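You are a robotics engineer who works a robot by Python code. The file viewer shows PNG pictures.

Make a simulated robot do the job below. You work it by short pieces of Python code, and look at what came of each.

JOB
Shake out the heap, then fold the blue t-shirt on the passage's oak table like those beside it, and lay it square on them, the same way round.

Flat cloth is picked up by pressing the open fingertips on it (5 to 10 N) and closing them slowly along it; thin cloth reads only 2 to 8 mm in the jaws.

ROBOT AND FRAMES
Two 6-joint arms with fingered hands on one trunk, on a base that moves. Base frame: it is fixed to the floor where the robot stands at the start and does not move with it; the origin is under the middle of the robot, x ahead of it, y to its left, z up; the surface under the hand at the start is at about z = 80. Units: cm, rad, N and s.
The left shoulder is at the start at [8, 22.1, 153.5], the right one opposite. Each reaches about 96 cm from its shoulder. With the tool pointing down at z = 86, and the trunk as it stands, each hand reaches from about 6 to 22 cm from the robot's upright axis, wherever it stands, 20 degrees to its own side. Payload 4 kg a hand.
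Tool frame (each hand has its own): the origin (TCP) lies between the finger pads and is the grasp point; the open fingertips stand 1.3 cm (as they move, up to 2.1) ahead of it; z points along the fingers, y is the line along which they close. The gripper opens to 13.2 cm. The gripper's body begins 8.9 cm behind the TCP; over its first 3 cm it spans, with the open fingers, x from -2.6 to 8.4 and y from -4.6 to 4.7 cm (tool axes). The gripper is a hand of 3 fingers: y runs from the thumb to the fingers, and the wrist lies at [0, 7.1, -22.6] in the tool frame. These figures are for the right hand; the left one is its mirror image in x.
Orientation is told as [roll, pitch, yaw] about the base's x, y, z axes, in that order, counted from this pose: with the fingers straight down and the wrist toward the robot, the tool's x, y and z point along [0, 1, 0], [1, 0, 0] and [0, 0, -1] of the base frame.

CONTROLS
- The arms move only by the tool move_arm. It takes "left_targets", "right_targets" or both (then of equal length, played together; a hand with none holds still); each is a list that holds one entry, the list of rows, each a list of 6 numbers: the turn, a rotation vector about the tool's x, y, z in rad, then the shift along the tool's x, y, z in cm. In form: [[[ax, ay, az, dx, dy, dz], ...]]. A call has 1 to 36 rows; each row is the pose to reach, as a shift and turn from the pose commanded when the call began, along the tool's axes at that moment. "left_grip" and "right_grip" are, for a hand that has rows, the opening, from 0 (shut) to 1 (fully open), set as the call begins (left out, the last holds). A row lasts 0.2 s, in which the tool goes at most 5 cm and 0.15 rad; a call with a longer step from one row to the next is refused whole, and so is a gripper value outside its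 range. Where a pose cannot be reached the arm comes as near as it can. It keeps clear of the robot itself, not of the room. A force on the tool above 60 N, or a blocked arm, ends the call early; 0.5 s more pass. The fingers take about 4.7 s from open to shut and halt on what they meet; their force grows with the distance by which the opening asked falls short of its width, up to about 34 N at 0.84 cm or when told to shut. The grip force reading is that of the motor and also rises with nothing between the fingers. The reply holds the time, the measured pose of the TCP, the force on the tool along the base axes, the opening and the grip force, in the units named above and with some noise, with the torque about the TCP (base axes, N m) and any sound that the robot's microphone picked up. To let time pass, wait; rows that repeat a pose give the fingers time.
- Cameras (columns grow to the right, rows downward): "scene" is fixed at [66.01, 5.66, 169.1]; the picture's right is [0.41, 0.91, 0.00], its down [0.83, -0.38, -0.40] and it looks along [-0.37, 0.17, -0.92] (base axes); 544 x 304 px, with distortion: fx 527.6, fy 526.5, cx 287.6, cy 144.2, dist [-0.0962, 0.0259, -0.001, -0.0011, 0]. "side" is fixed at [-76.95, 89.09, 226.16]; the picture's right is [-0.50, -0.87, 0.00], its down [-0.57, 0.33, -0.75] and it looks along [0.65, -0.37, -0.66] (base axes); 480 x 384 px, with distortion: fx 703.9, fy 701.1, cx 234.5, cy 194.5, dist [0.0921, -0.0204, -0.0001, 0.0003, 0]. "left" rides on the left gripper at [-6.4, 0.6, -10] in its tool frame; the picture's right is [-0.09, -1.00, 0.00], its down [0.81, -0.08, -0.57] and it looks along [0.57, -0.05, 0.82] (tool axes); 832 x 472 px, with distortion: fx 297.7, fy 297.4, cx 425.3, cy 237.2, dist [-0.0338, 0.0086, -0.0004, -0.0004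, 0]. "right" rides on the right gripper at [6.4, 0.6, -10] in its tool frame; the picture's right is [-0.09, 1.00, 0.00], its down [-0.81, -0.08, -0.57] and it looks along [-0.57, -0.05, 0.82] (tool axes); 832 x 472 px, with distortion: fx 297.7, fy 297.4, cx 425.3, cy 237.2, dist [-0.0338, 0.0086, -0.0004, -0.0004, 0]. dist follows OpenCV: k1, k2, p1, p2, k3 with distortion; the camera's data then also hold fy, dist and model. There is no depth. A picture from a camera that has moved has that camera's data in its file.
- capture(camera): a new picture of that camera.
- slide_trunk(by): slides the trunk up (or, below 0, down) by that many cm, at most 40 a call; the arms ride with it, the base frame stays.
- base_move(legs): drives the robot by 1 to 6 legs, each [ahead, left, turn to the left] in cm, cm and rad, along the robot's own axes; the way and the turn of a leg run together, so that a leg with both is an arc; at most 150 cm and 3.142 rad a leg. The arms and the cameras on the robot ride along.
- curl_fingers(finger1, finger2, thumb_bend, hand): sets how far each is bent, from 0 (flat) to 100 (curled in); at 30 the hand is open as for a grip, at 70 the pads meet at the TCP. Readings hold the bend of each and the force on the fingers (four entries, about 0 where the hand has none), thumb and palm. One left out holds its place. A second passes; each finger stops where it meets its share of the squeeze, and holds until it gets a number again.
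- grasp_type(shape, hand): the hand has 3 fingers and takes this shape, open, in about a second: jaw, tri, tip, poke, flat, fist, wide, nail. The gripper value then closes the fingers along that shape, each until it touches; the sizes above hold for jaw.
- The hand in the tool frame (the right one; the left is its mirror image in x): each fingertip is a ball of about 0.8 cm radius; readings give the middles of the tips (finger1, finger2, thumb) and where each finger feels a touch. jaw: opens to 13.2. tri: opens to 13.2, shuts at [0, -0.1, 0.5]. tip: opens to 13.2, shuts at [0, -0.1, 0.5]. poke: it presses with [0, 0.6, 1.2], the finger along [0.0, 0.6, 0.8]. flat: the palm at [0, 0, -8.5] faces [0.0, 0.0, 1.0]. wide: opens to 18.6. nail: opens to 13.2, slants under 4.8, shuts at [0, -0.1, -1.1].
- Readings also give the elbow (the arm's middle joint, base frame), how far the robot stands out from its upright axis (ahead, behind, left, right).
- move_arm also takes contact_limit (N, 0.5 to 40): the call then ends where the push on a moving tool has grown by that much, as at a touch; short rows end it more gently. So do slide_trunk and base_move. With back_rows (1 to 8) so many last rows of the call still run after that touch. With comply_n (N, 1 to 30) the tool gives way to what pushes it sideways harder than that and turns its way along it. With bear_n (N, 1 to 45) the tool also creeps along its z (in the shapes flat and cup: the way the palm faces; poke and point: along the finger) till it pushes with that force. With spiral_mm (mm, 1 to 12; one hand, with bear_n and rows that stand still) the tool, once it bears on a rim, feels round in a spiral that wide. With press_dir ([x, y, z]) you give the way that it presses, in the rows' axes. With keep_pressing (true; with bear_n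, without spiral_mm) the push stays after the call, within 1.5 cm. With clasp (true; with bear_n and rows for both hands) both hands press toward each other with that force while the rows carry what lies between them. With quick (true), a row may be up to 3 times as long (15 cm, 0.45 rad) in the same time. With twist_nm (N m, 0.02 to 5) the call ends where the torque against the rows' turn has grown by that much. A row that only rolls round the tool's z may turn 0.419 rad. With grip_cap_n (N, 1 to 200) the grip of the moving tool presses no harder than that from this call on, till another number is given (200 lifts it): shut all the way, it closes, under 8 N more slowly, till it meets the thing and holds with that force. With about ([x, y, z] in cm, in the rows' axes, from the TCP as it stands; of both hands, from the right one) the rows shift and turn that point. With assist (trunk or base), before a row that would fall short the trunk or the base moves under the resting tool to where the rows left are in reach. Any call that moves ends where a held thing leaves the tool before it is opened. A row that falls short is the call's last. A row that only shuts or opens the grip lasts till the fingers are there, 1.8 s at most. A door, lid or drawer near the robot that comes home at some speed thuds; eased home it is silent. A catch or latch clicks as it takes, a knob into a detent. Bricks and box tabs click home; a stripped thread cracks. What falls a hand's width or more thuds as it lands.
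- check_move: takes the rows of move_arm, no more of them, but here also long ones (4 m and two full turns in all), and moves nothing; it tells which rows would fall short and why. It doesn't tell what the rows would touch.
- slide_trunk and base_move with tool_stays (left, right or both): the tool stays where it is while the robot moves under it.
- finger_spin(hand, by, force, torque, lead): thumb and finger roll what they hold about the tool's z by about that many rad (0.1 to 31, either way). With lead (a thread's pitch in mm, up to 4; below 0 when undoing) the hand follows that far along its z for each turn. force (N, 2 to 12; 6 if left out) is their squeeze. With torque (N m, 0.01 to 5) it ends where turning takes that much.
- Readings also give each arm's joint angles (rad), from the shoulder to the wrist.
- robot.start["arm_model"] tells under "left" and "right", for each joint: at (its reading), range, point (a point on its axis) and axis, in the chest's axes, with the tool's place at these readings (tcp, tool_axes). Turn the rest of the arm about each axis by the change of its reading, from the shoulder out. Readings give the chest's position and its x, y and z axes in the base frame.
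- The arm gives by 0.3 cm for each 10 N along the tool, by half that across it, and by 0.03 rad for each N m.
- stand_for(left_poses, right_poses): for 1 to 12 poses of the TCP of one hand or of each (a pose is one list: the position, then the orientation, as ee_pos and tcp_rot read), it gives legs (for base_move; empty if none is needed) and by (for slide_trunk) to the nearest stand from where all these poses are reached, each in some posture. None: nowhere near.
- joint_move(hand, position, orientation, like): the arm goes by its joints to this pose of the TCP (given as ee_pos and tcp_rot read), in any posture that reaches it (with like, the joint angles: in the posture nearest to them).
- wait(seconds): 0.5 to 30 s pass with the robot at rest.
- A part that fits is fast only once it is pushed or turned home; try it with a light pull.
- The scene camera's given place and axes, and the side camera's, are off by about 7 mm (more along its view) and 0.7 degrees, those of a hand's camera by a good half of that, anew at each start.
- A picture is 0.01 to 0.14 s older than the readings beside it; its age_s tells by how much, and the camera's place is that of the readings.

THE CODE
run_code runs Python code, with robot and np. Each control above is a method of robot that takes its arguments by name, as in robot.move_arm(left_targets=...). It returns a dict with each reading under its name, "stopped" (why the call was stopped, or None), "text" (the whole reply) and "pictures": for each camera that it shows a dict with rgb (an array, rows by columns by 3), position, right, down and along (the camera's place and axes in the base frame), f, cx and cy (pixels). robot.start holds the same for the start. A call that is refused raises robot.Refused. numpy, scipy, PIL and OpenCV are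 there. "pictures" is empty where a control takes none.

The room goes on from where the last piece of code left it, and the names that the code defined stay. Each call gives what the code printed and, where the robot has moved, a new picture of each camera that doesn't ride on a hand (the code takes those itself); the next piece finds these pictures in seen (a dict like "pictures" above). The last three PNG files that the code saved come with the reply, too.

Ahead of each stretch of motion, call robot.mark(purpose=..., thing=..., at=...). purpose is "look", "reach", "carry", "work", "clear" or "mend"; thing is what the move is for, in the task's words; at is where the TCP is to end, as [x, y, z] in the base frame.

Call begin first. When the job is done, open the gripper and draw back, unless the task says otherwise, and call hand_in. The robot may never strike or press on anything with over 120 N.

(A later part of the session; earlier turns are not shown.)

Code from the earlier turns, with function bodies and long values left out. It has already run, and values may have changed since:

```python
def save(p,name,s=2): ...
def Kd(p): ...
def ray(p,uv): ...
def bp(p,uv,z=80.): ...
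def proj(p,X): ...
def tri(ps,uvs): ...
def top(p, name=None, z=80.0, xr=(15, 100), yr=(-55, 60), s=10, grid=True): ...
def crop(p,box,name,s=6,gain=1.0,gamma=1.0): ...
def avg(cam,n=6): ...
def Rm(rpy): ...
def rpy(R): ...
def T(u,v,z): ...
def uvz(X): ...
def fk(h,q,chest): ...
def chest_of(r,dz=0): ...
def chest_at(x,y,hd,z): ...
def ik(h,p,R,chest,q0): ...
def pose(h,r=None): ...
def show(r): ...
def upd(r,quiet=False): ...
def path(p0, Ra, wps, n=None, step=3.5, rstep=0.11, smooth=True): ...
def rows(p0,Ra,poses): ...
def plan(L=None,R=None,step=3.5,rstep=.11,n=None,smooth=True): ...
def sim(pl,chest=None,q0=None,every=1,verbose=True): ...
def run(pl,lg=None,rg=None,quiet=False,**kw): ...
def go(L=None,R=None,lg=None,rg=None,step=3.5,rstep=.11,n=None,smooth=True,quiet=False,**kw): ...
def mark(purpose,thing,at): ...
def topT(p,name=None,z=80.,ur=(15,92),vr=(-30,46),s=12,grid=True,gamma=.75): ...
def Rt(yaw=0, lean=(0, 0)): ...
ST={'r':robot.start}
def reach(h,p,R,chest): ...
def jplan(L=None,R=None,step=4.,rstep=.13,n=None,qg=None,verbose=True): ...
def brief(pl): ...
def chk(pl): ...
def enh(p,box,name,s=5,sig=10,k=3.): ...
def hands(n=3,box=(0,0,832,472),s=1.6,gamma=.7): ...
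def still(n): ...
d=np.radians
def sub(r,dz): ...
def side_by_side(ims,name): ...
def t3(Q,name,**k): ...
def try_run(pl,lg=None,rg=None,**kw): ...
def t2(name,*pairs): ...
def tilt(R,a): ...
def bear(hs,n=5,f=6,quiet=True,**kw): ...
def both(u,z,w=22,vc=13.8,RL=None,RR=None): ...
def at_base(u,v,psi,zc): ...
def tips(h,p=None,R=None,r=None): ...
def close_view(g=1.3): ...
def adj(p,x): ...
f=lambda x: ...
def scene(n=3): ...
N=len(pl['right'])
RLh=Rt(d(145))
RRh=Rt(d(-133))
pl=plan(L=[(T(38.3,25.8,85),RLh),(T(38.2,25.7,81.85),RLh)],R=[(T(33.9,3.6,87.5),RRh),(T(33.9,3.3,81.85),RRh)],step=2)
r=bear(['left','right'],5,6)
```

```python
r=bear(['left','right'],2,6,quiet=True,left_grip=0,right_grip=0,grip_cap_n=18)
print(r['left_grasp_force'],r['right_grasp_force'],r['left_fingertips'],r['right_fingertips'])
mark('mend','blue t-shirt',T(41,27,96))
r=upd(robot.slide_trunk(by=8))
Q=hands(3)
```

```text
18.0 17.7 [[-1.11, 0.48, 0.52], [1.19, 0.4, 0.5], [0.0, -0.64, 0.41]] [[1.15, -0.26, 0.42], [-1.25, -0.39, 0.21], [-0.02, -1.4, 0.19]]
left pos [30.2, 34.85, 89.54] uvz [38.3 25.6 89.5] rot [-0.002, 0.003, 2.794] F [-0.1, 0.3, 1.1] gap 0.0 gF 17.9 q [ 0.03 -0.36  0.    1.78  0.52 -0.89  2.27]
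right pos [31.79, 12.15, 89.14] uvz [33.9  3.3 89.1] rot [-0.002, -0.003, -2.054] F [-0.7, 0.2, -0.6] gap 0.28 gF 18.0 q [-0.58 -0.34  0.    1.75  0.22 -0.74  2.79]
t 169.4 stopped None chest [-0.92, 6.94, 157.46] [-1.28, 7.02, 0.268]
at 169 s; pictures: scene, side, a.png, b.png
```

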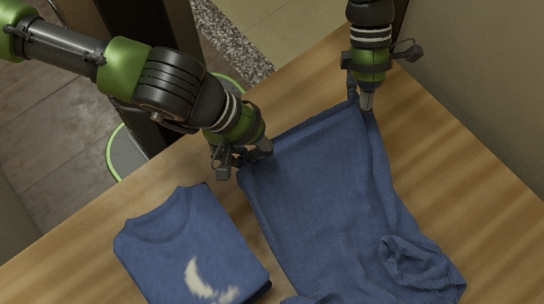

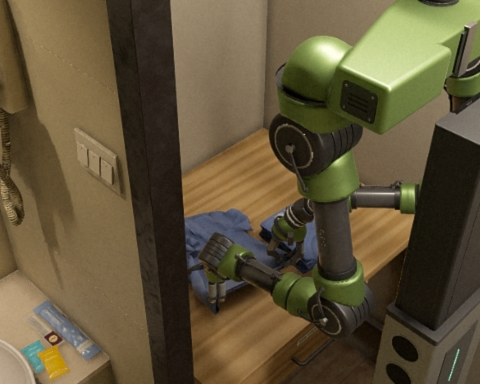

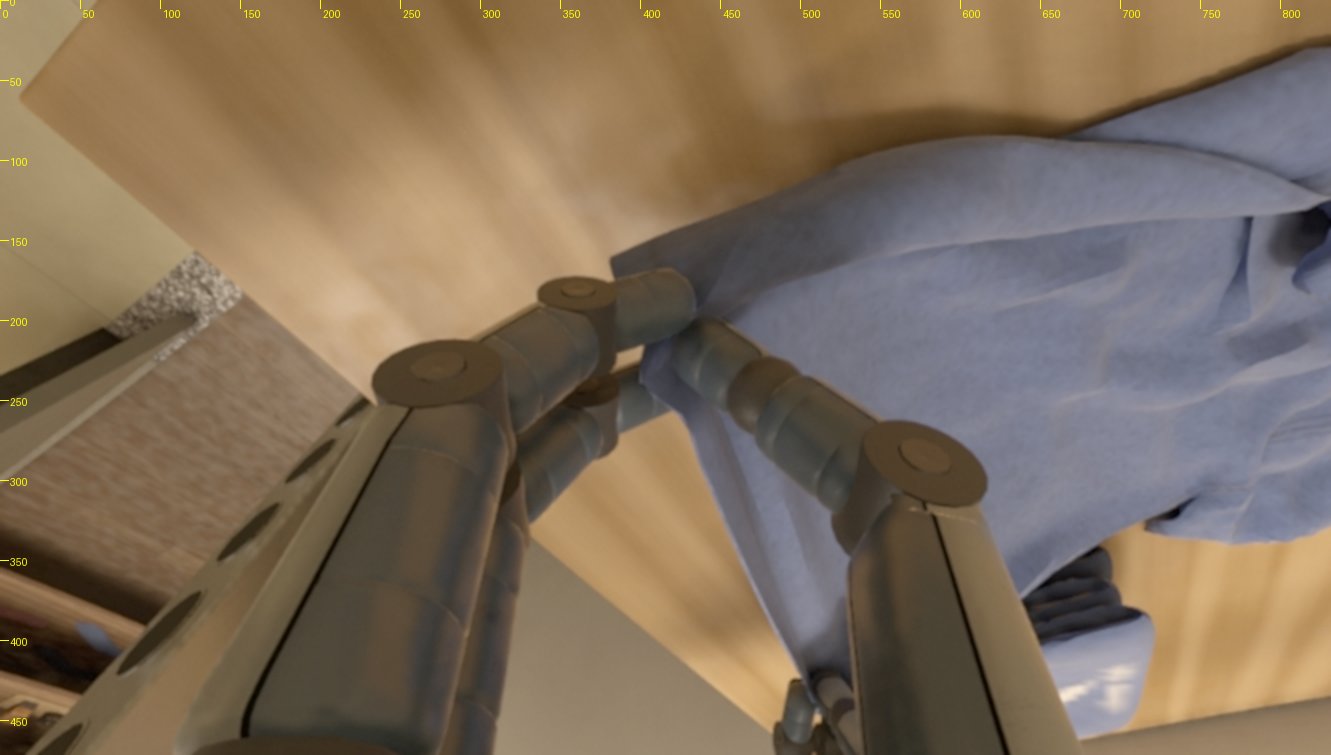

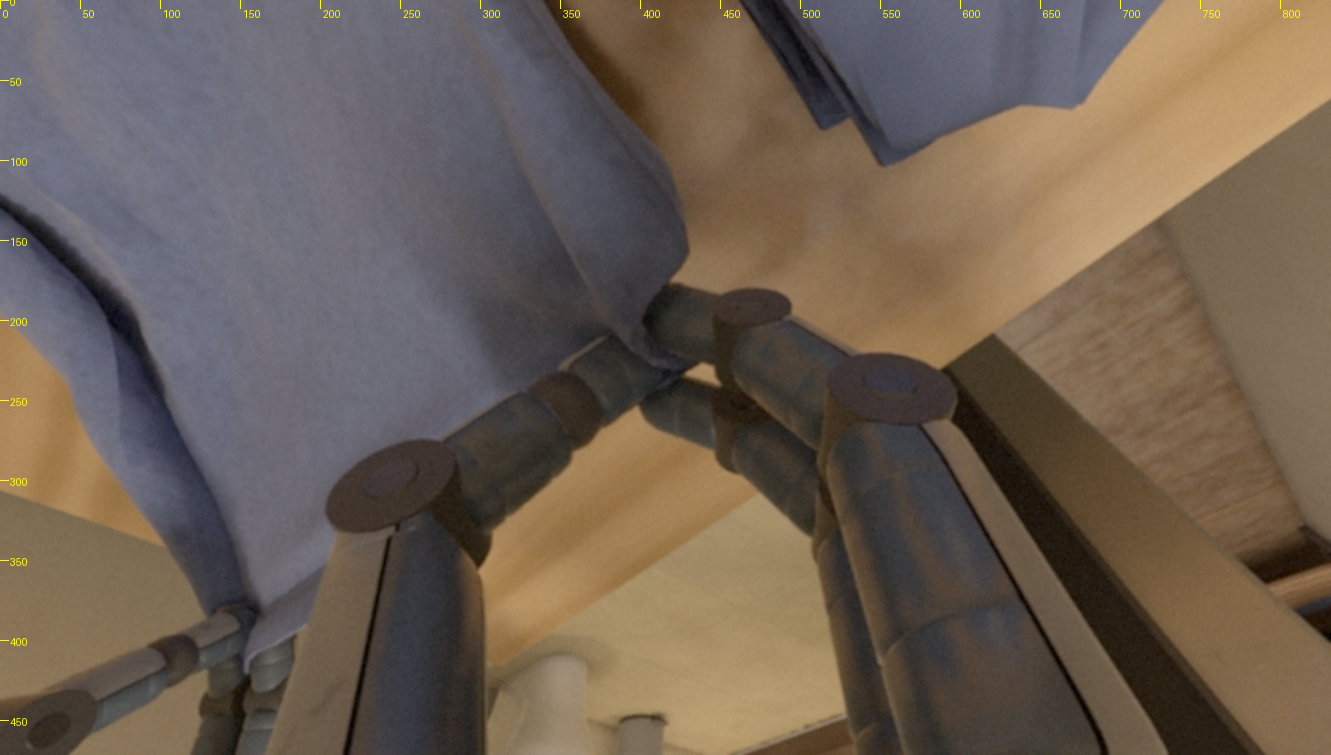

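```python
W=22.6
def two(u,z,vc,RL,RR,w=None,du=0):
    w=w or W; return (T(u+du,vc+w/2,z),RL),(T(u-du,vc-w/2,z),RR)
w=[two(48,101,14.8,Rt(d(150),(.15,0)),Rt(d(-138),(.15,0)),22.4,1),two(60,116,15,Rt(d(155),(.25,0)),Rt(d(-146),(.25,0))),two(68,132,15,Rt(d(158),(.3,0)),Rt(d(-150),(.3,0)))]
pl=plan(L=[a[0] for a in w],R=[a[1] for a in w],step=3); sim(pl)
mark('mend','blue t-shirt',T(68,26,132))
r=try_run(pl)
if r: Q=hands(2); crop(avg('side',2),(150,40,330,260),'c.png',4.5,gamma=.7)
```

```text
left maxerr 0.00 last 0.00 jump 0.06 q [ 0.    0.53  0.    1.93  0.24 -1.51  2.83] elbow zmin 119.8 v 28.7 29.0 wrist u max 55.1 v 29.0 29.7 zmin 113.7
right maxerr 0.00 last 0.00 jump 0.06 q [-0.32  0.59  0.    1.83  0.07 -1.46  2.91] elbow zmin 119.8 v -19.3 -7.8 wrist u max 55.5 v -1.7 0.2 zmin 113.3
left pos [58.66, 43.42, 131.94] uvz [ 68.   26.4 131.9] rot [-0.11, 0.276, 3.014] F [0.7, -0.3, 0.1] gap 0.0 gF 17.6 q [ 0.    0.52  0.    1.96  0.24 -1.53  2.84]
right pos [64.68, 21.38, 131.92] uvz [ 68.    3.6 131.9] rot [0.148, 0.262, -2.334] F [-0.2, 0.5, -1.5] gap 0.25 gF 18.3 q [-0.31  0.58  0.    1.87  0.07 -1.47  2.91]
t 174.2 stopped None chest [-0.53, 7.09, 157.47] [-1.28, 7.02, 0.268]
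  > left joints allow a turn about the tool's z of: [1.047, -0.175]
  > right joints allow a turn about the tool's z of: [0.0, -1.222]
at 176 s; pictures: scene, side, a.png, b.png, c.png
```

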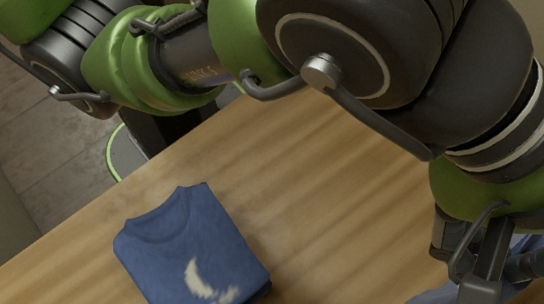

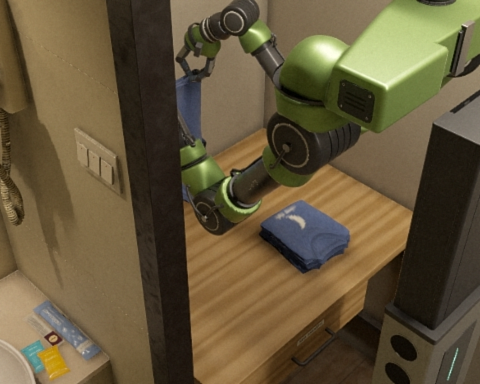

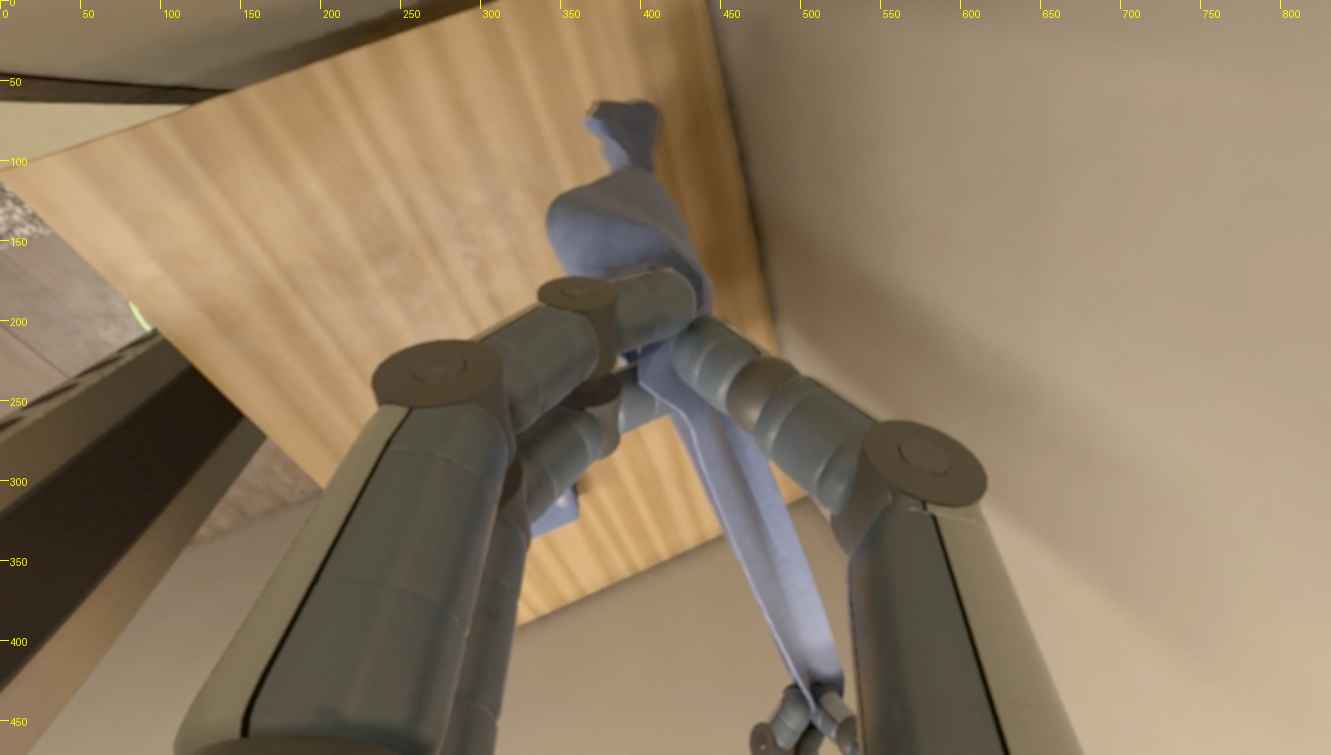

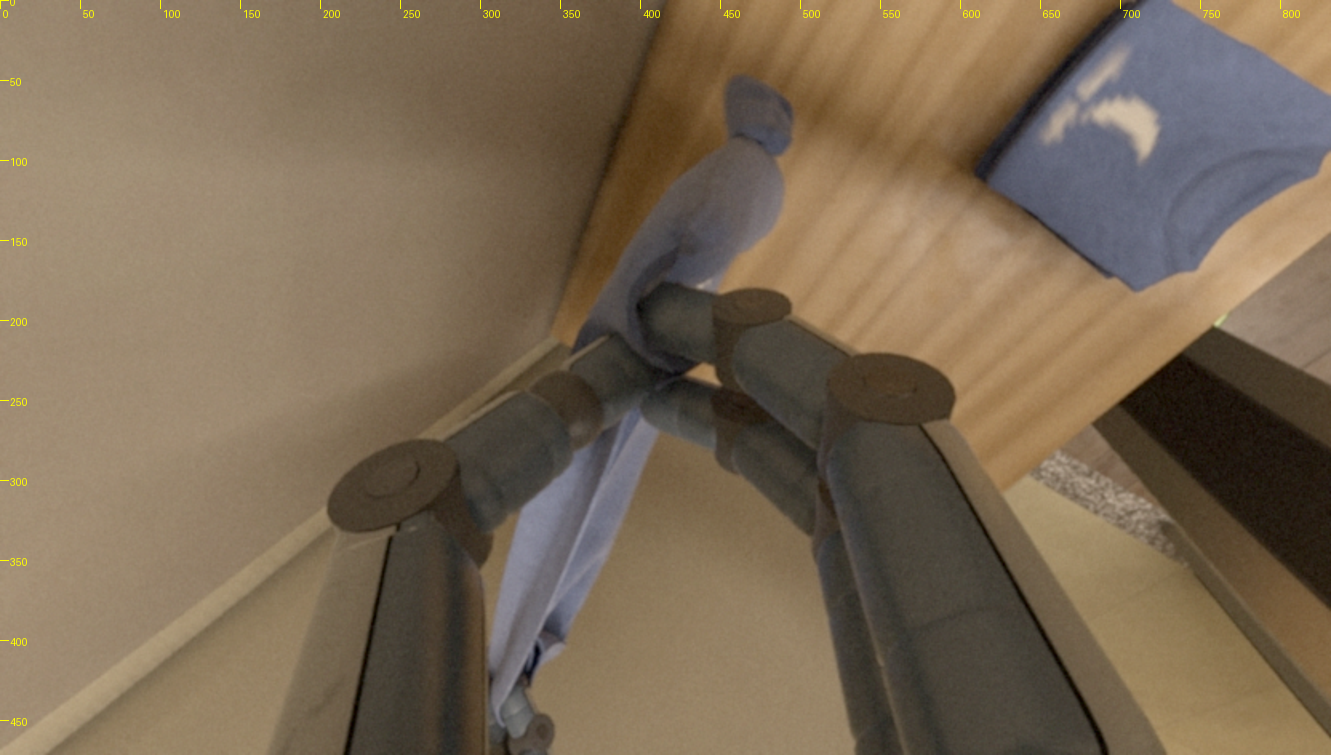

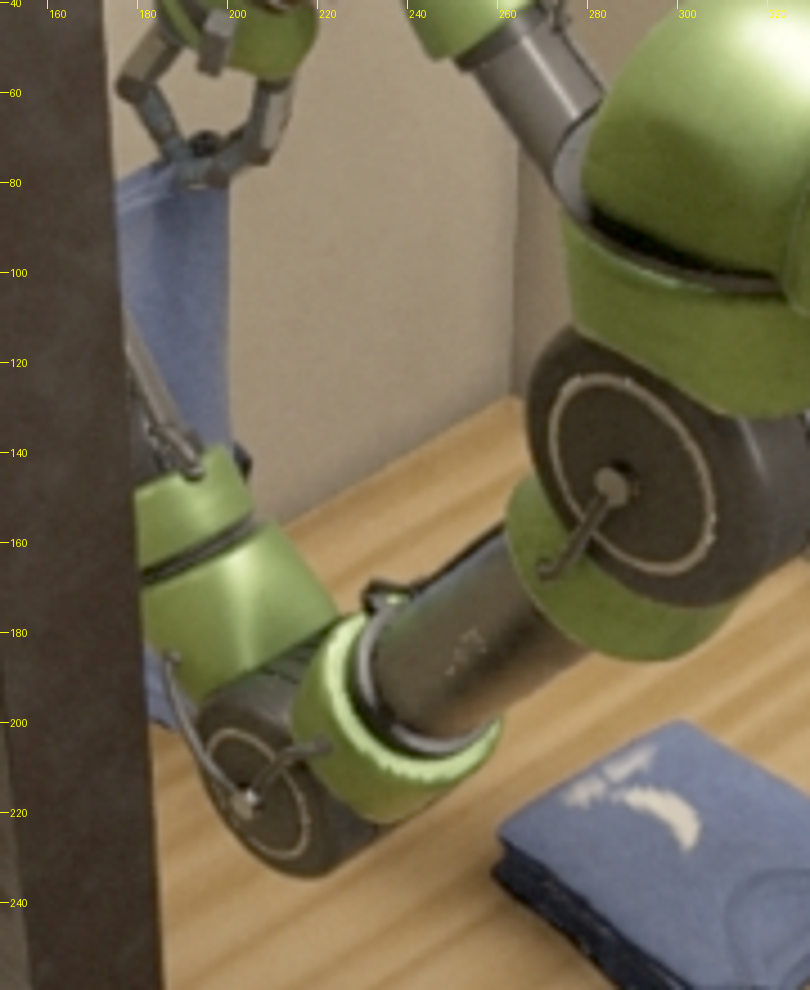

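```python
RLu=Rt(d(158),(.3,0)); RRu=Rt(d(-149),(.3,0))
zs=[(70,136),(70,136),(66,125),(66,125),(70,136),(66,125),(70,136),(66,125),(70,136),(67,126),(69,127),(71,127)]
seq=[two(u,z,15,RLu,RRu,22.5) for u,z in zs]
pl={'left':[s[0] for s in seq],'right':[s[1] for s in seq]}
mark('mend','blue t-shirt',T(71,26,127))
r=try_run(pl,quick=True)
if r:
    r=upd(robot.wait(seconds=1.0),True)
    Q={c:robot.capture(camera=c)['pictures'][c] for c in('left','right')}
    side_by_side([crop(Q['left'],(310,20,560,280),None,3.2,gamma=.75,gain=1.2),crop(Q['right'],(320,20,570,280),None,3.2,gamma=.75,gain=1.3)],'a.png')
```

```text
left pos [61.51, 44.1, 127.03] uvz [ 71.   26.3 127. ] rot [-0.119, 0.277, 3.004] F [0.0, -0.1, 0.8] gap 0.0 gF 18.2 q [-0.    0.5   0.    1.83  0.25 -1.36  2.79]
right pos [67.49, 22.3, 127.03] uvz [ 71.    3.7 127. ] rot [0.161, 0.257, -2.313] F [-0.8, 0.6, -1.5] gap 0.22 gF 18.7 q [-0.3   0.56  0.    1.72  0.1  -1.31  2.86]
t 179.6 stopped None chest [-0.59, 7.08, 157.47] [-1.28, 7.02, 0.268]
  > left joints allow a turn about the tool's z of: [1.396, -0.175]
  > right joints allow a turn about the tool's z of: [0.0, -1.396]
at 181 s; pictures: scene, side, a.png
```

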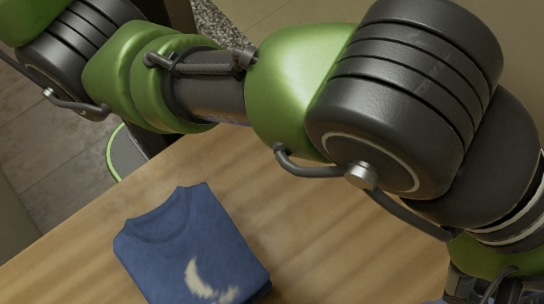

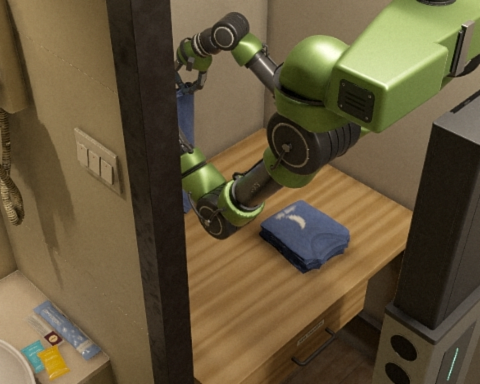

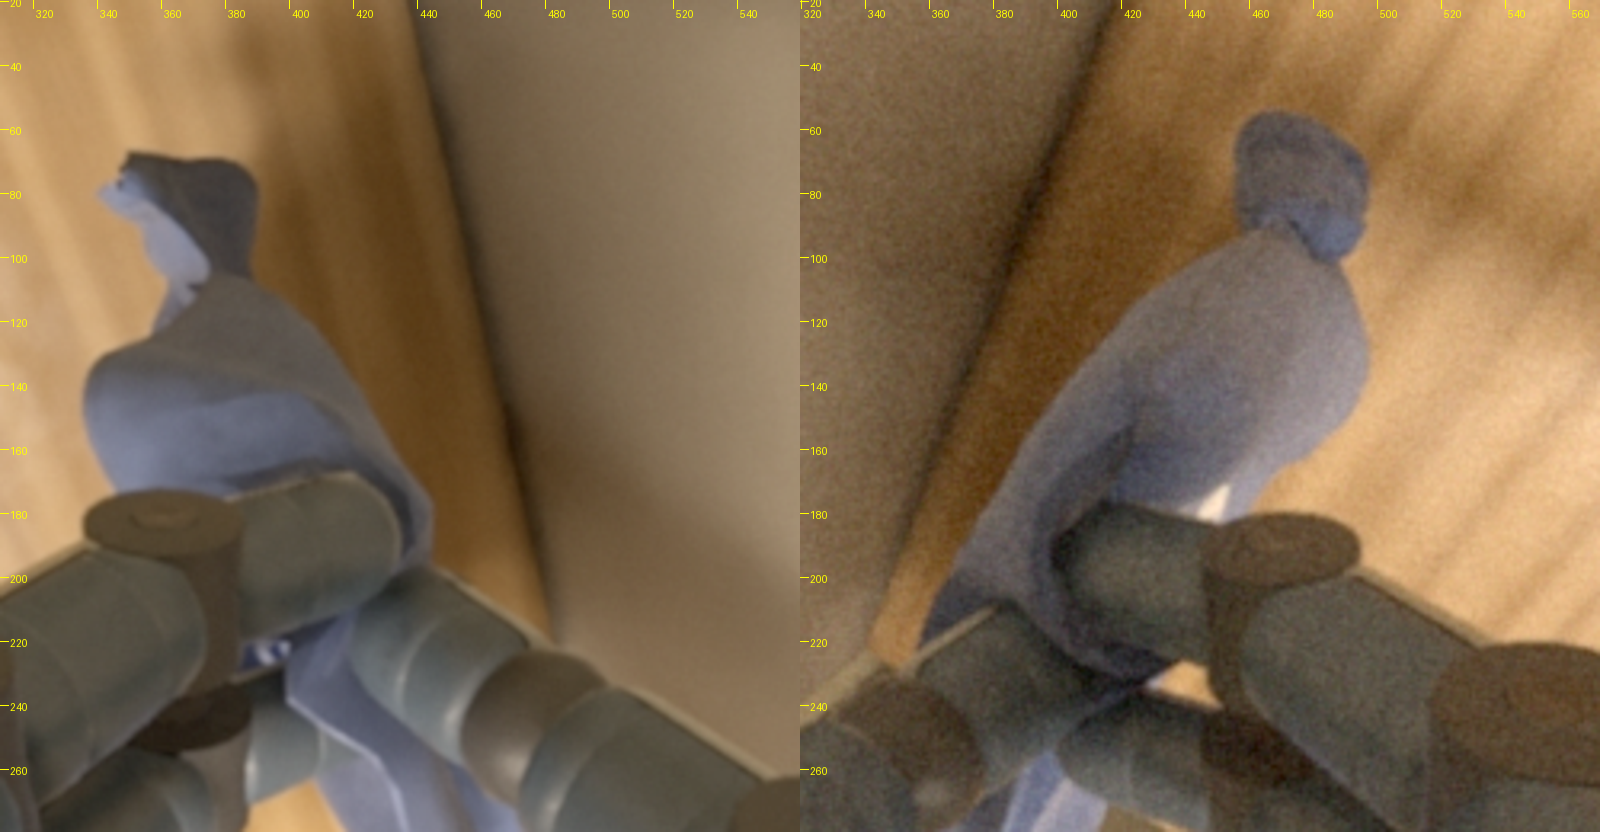

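```python
w=[two(78,124.5,15.3,RLu,RRu,22.5),two(70,118.5,15.3,RLu,Rt(d(-147),(.3,0)),22.5),two(56,105,15.4,Rt(d(155),(.35,0)),Rt(d(-141),(.35,0)),22.5),two(43,91.5,15.5,Rt(d(150),(.35,0)),Rt(d(-132),(.35,0)),22.5),two(34,83.2,15.5,Rt(d(148),(.3,0)),Rt(d(-124),(.3,0)),22.5)]
pl=plan(L=[a[0] for a in w],R=[a[1] for a in w],step=2.6); sim(pl); print(len(pl['left']))
mark('mend','blue t-shirt',T(34,26.7,83.2))
r=try_run(pl)
if r:
    Sx=scene(4); Q=hands(2); topT(Sx,'c.png',z=80.8)
```

```text
left maxerr 0.00 last 0.00 jump 0.17 q [ 0.12 -0.51  0.    1.57  1.22 -0.47  1.44] elbow zmin 119.8 v 27.2 29.1 wrist u max 65.0 v 29.1 30.5 zmin 103.0
right maxerr 0.00 last 0.00 jump 0.17 q [-0.74 -0.36  0.    1.51  0.03 -0.25  2.79] elbow zmin 119.8 v -21.7 -8.0 wrist u max 65.5 v -1.6 0.4 zmin 103.6
29
left pos [25.71, 34.67, 83.22] uvz [33.9 26.7 83.2] rot [-0.166, 0.257, 2.833] F [-0.7, 1.1, 0.9] gap 0.0 gF 18.1 q [ 0.1  -0.52  0.    1.58  1.23 -0.45  1.43]
right pos [31.61, 12.93, 83.36] uvz [33.9  4.1 83.4] rot [0.25, 0.164, -1.876] F [0.0, -0.5, -1.1] gap 0.22 gF 18.8 q [-0.74 -0.36  0.    1.52  0.03 -0.26  2.79]
t 187.8 stopped None chest [-0.99, 6.9, 157.47] [-1.28, 7.02, 0.268]
  > left joints allow a turn about the tool's z of: [5.76, -0.175]
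  > right joints allow a turn about the tool's z of: [0.0, 0.0]
at 188 s; pictures: scene, side, a.png, b.png, c.png
```

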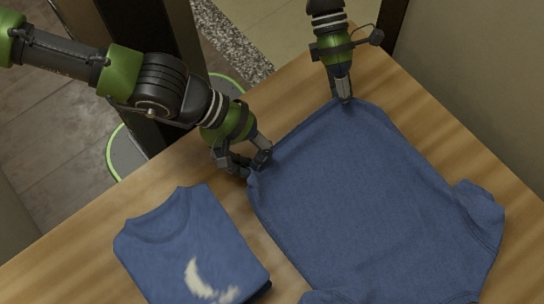

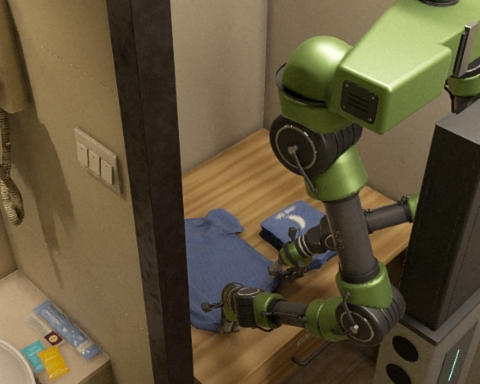

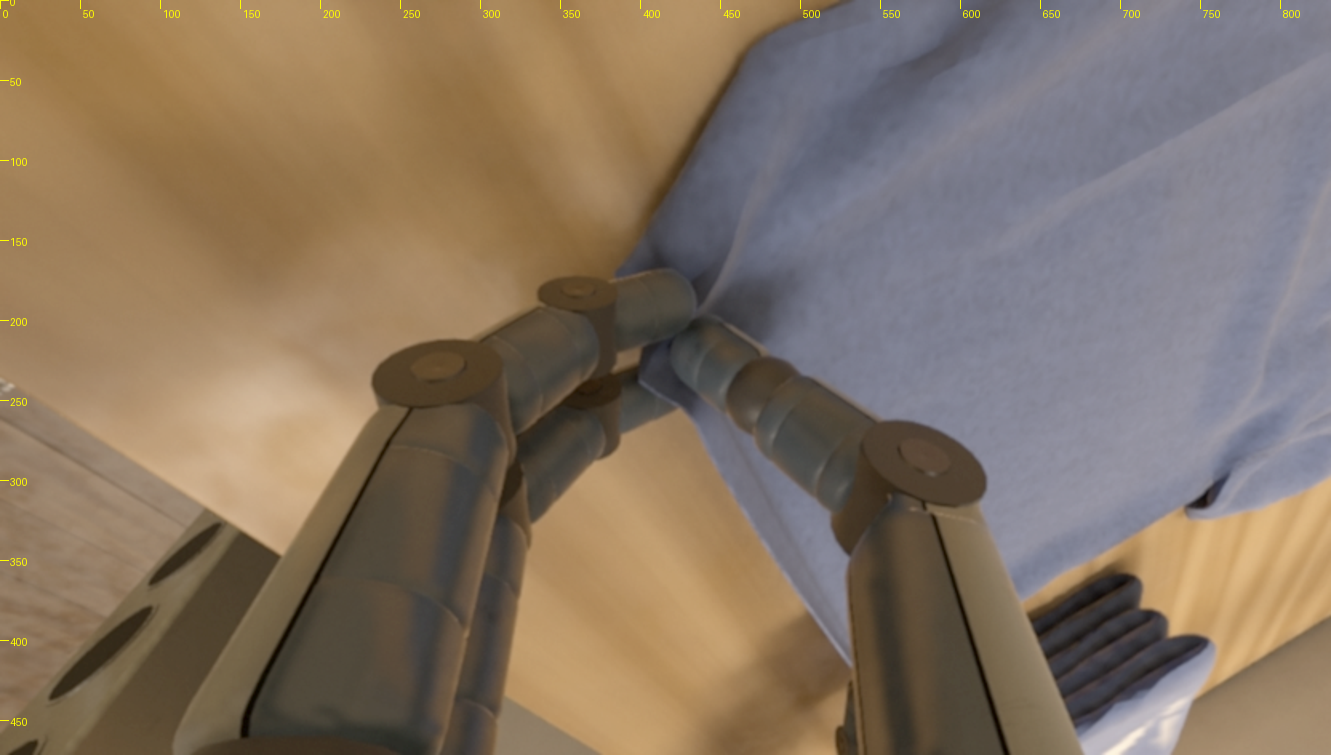

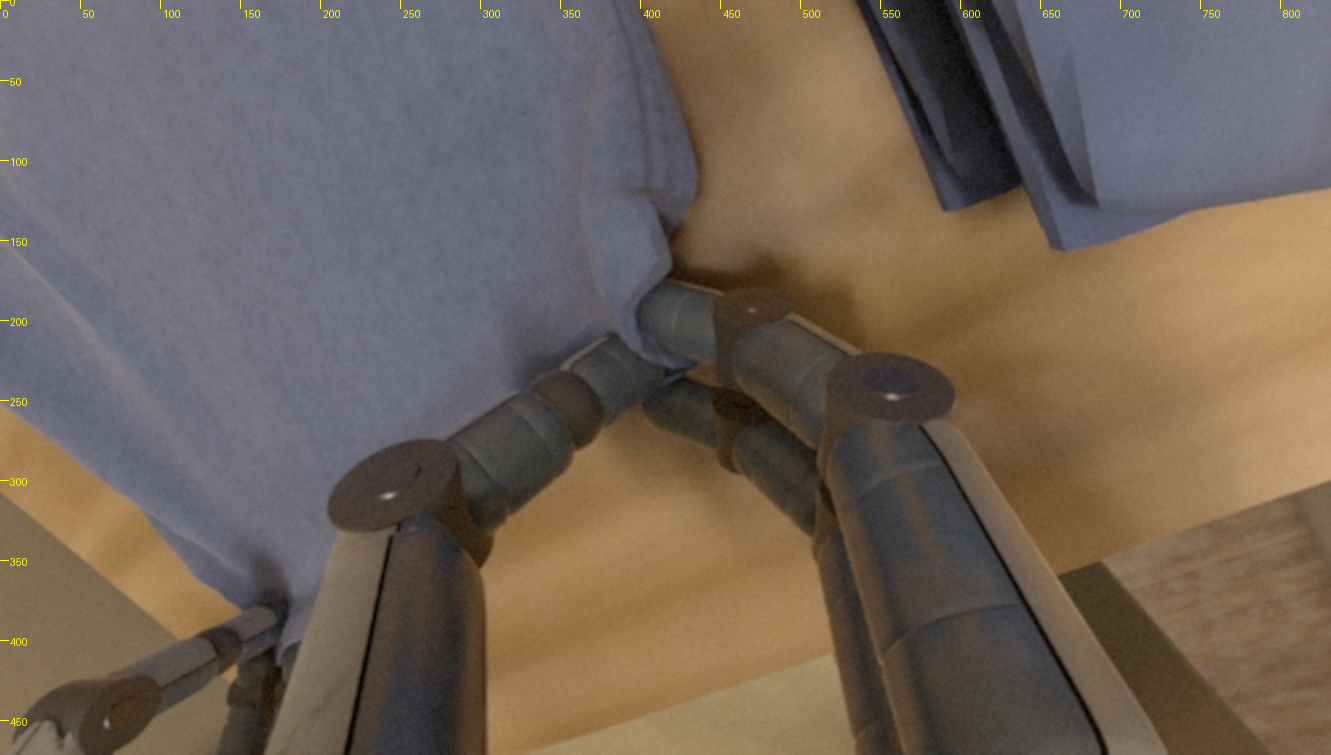

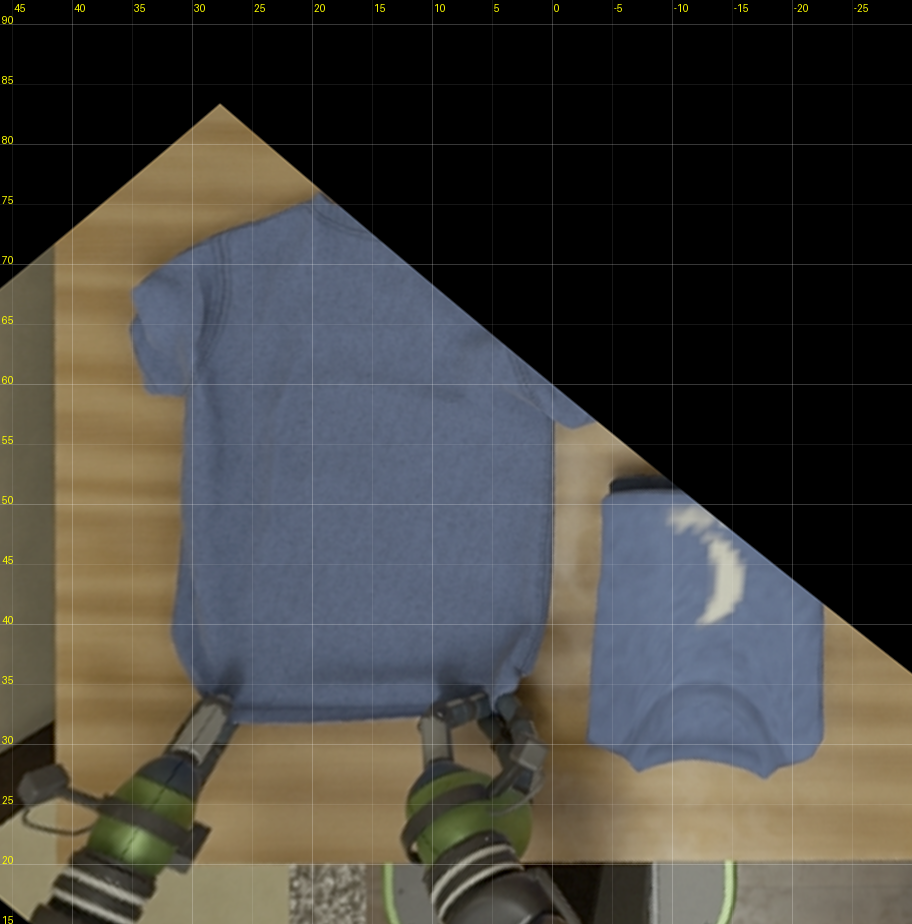

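```python
import inspect
S=scene(5); sd=avg('side',5); Q={c:avg(c,4) for c in('left','right')}
topT(S,'a.png',z=80.4)
side_by_side([crop(Q['left'],(0,0,832,472),None,1.1,gamma=.7),crop(Q['right'],(0,0,832,472),None,1.1,gamma=.7)],'b.png')
crop(sd,(100,60,480,384),'c.png',3,gamma=.75)
print(ST['r']['text'])
```

```text
time_s: 187.8
left_ee_pos: [25.71, 34.67, 83.22]
left_tcp_rot: [-0.166, 0.257, 2.833]
left_force: [-0.7, 1.1, 0.9]
left_wrist_torque: [-0.19, -0.08, -0.09]
left_finger_gap: 0.0
left_grasp_force: 18.1
left_shape: jaw
left_bend: [71.0, 72.0, 70.0]
left_finger forces: [0.0, 0.1, 0.1, 0.0, 0.0, 0.1]
left_fingertips: [[-1.11, 0.48, 0.52], [1.27, 0.28, 0.51], [0.0, -0.64, 0.41]]
left_joint angles: [0.103, -0.518, 0.0, 1.578, 1.23, -0.452, 1.433]
left_elbow: [-13.4, 24.8, 123.0]
right_ee_pos: [31.61, 12.93, 83.36]
right_tcp_rot: [0.25, 0.164, -1.876]
right_force: [0.0, -0.5, -1.1]
right_wrist_torque: [0.19, -0.04, 0.06]
right_finger_gap: 0.22
right_grasp_force: 18.8
right_shape: jaw
right_bend: [74.0, 75.0, 65.0]
right_finger forces: [0.0, 0.0, 0.0, 0.0, 0.1, 0.0]
right_fingertips: [[1.15, -0.26, 0.42], [-1.19, -0.37, 0.12], [-0.09, -1.37, 0.18]]
right_joint angles: [-0.744, -0.365, 0.0, 1.52, 0.03, -0.262, 2.787]
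right_elbow: [7.3, -20.6, 121.1]
left joints allow a turn about the tool's z of: [5.76, -0.175]
right joints allow a turn about the tool's z of: [0.0, 0.0]
trunk travel left (down, up): [-82.7, 1.3]
robot x, y, heading: [-1.28, 7.02, 0.268]
stands out: [37.0, 29.0, 30.0, 37.0]
chest position: [-0.99, 6.9, 157.47]
chest axes: [[0.9646, 0.2639, -0.0003], [-0.2639, 0.9646, 0.0], [0.0003, 0.0001, 1.0]]
at 189 s; pictures: a.png, b.png, c.png
```

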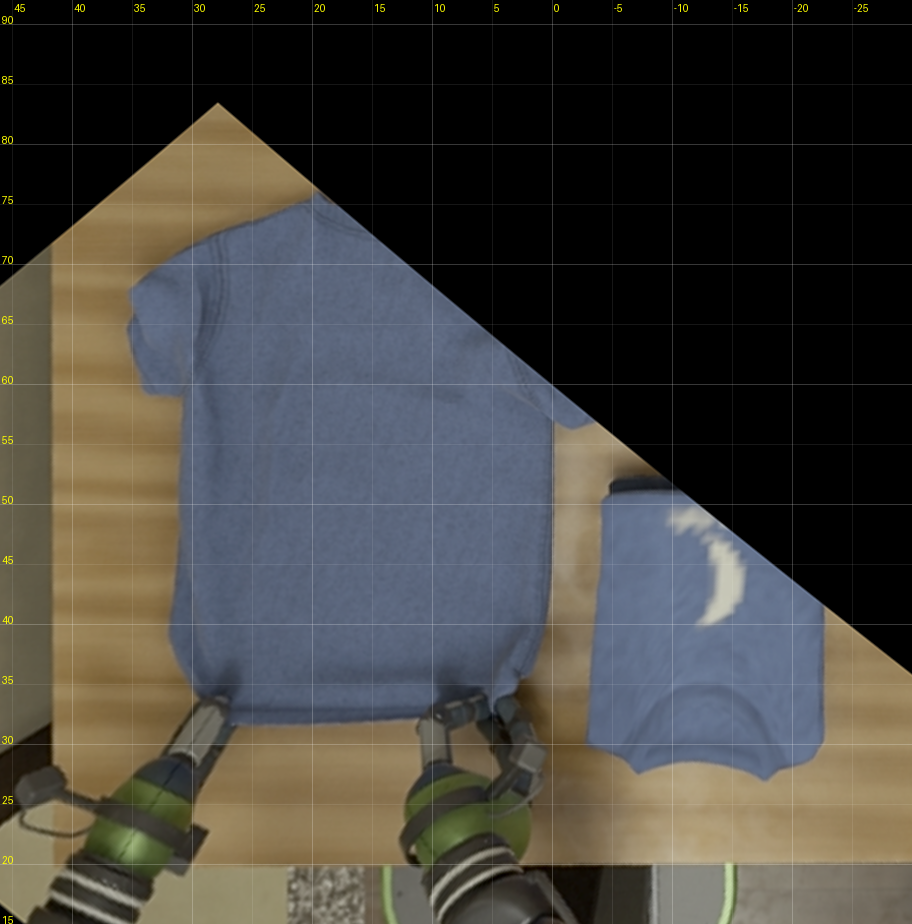

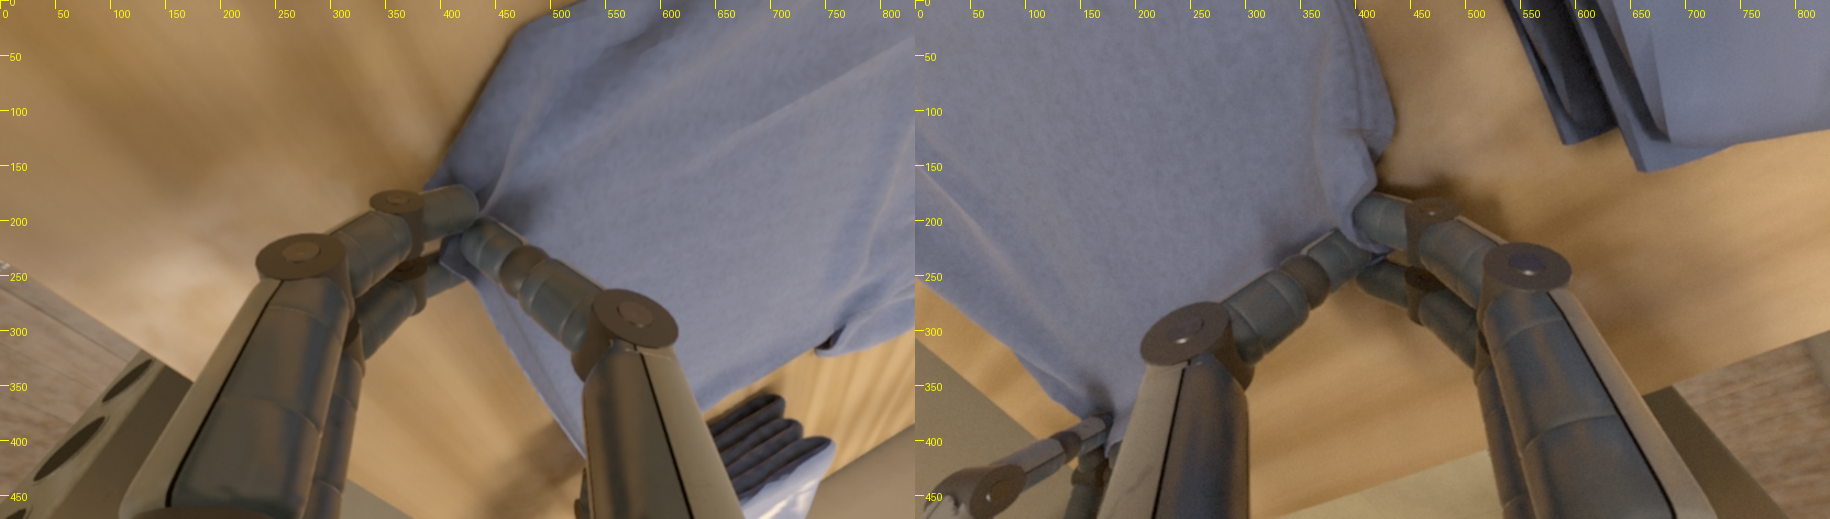

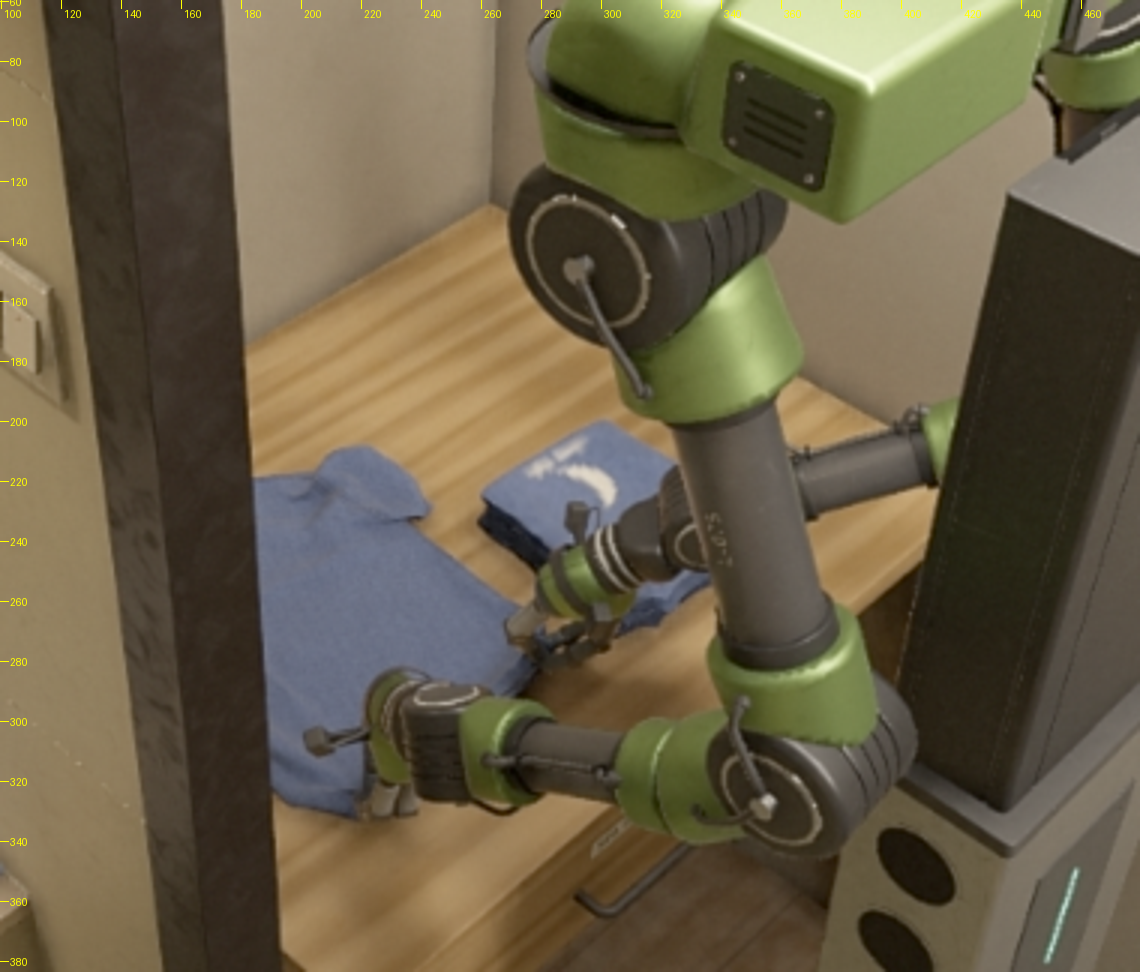

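```python
sd=avg('side',12)
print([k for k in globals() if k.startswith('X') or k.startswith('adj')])
try:
    sd2=adj(sd,XD)
except Exception as e:
    print(e); sd2=sd
topT(sd2,'a.png',z=80.6,ur=(25,92),vr=(-30,30),s=14)
crop(sd,(175,190,330,300),'b.png',8,gamma=.8)
enh(S,(150,0,544,304),'c.png',3.5)
```

```text
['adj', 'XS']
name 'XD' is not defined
at 189 s; pictures: a.png, b.png, c.png
```

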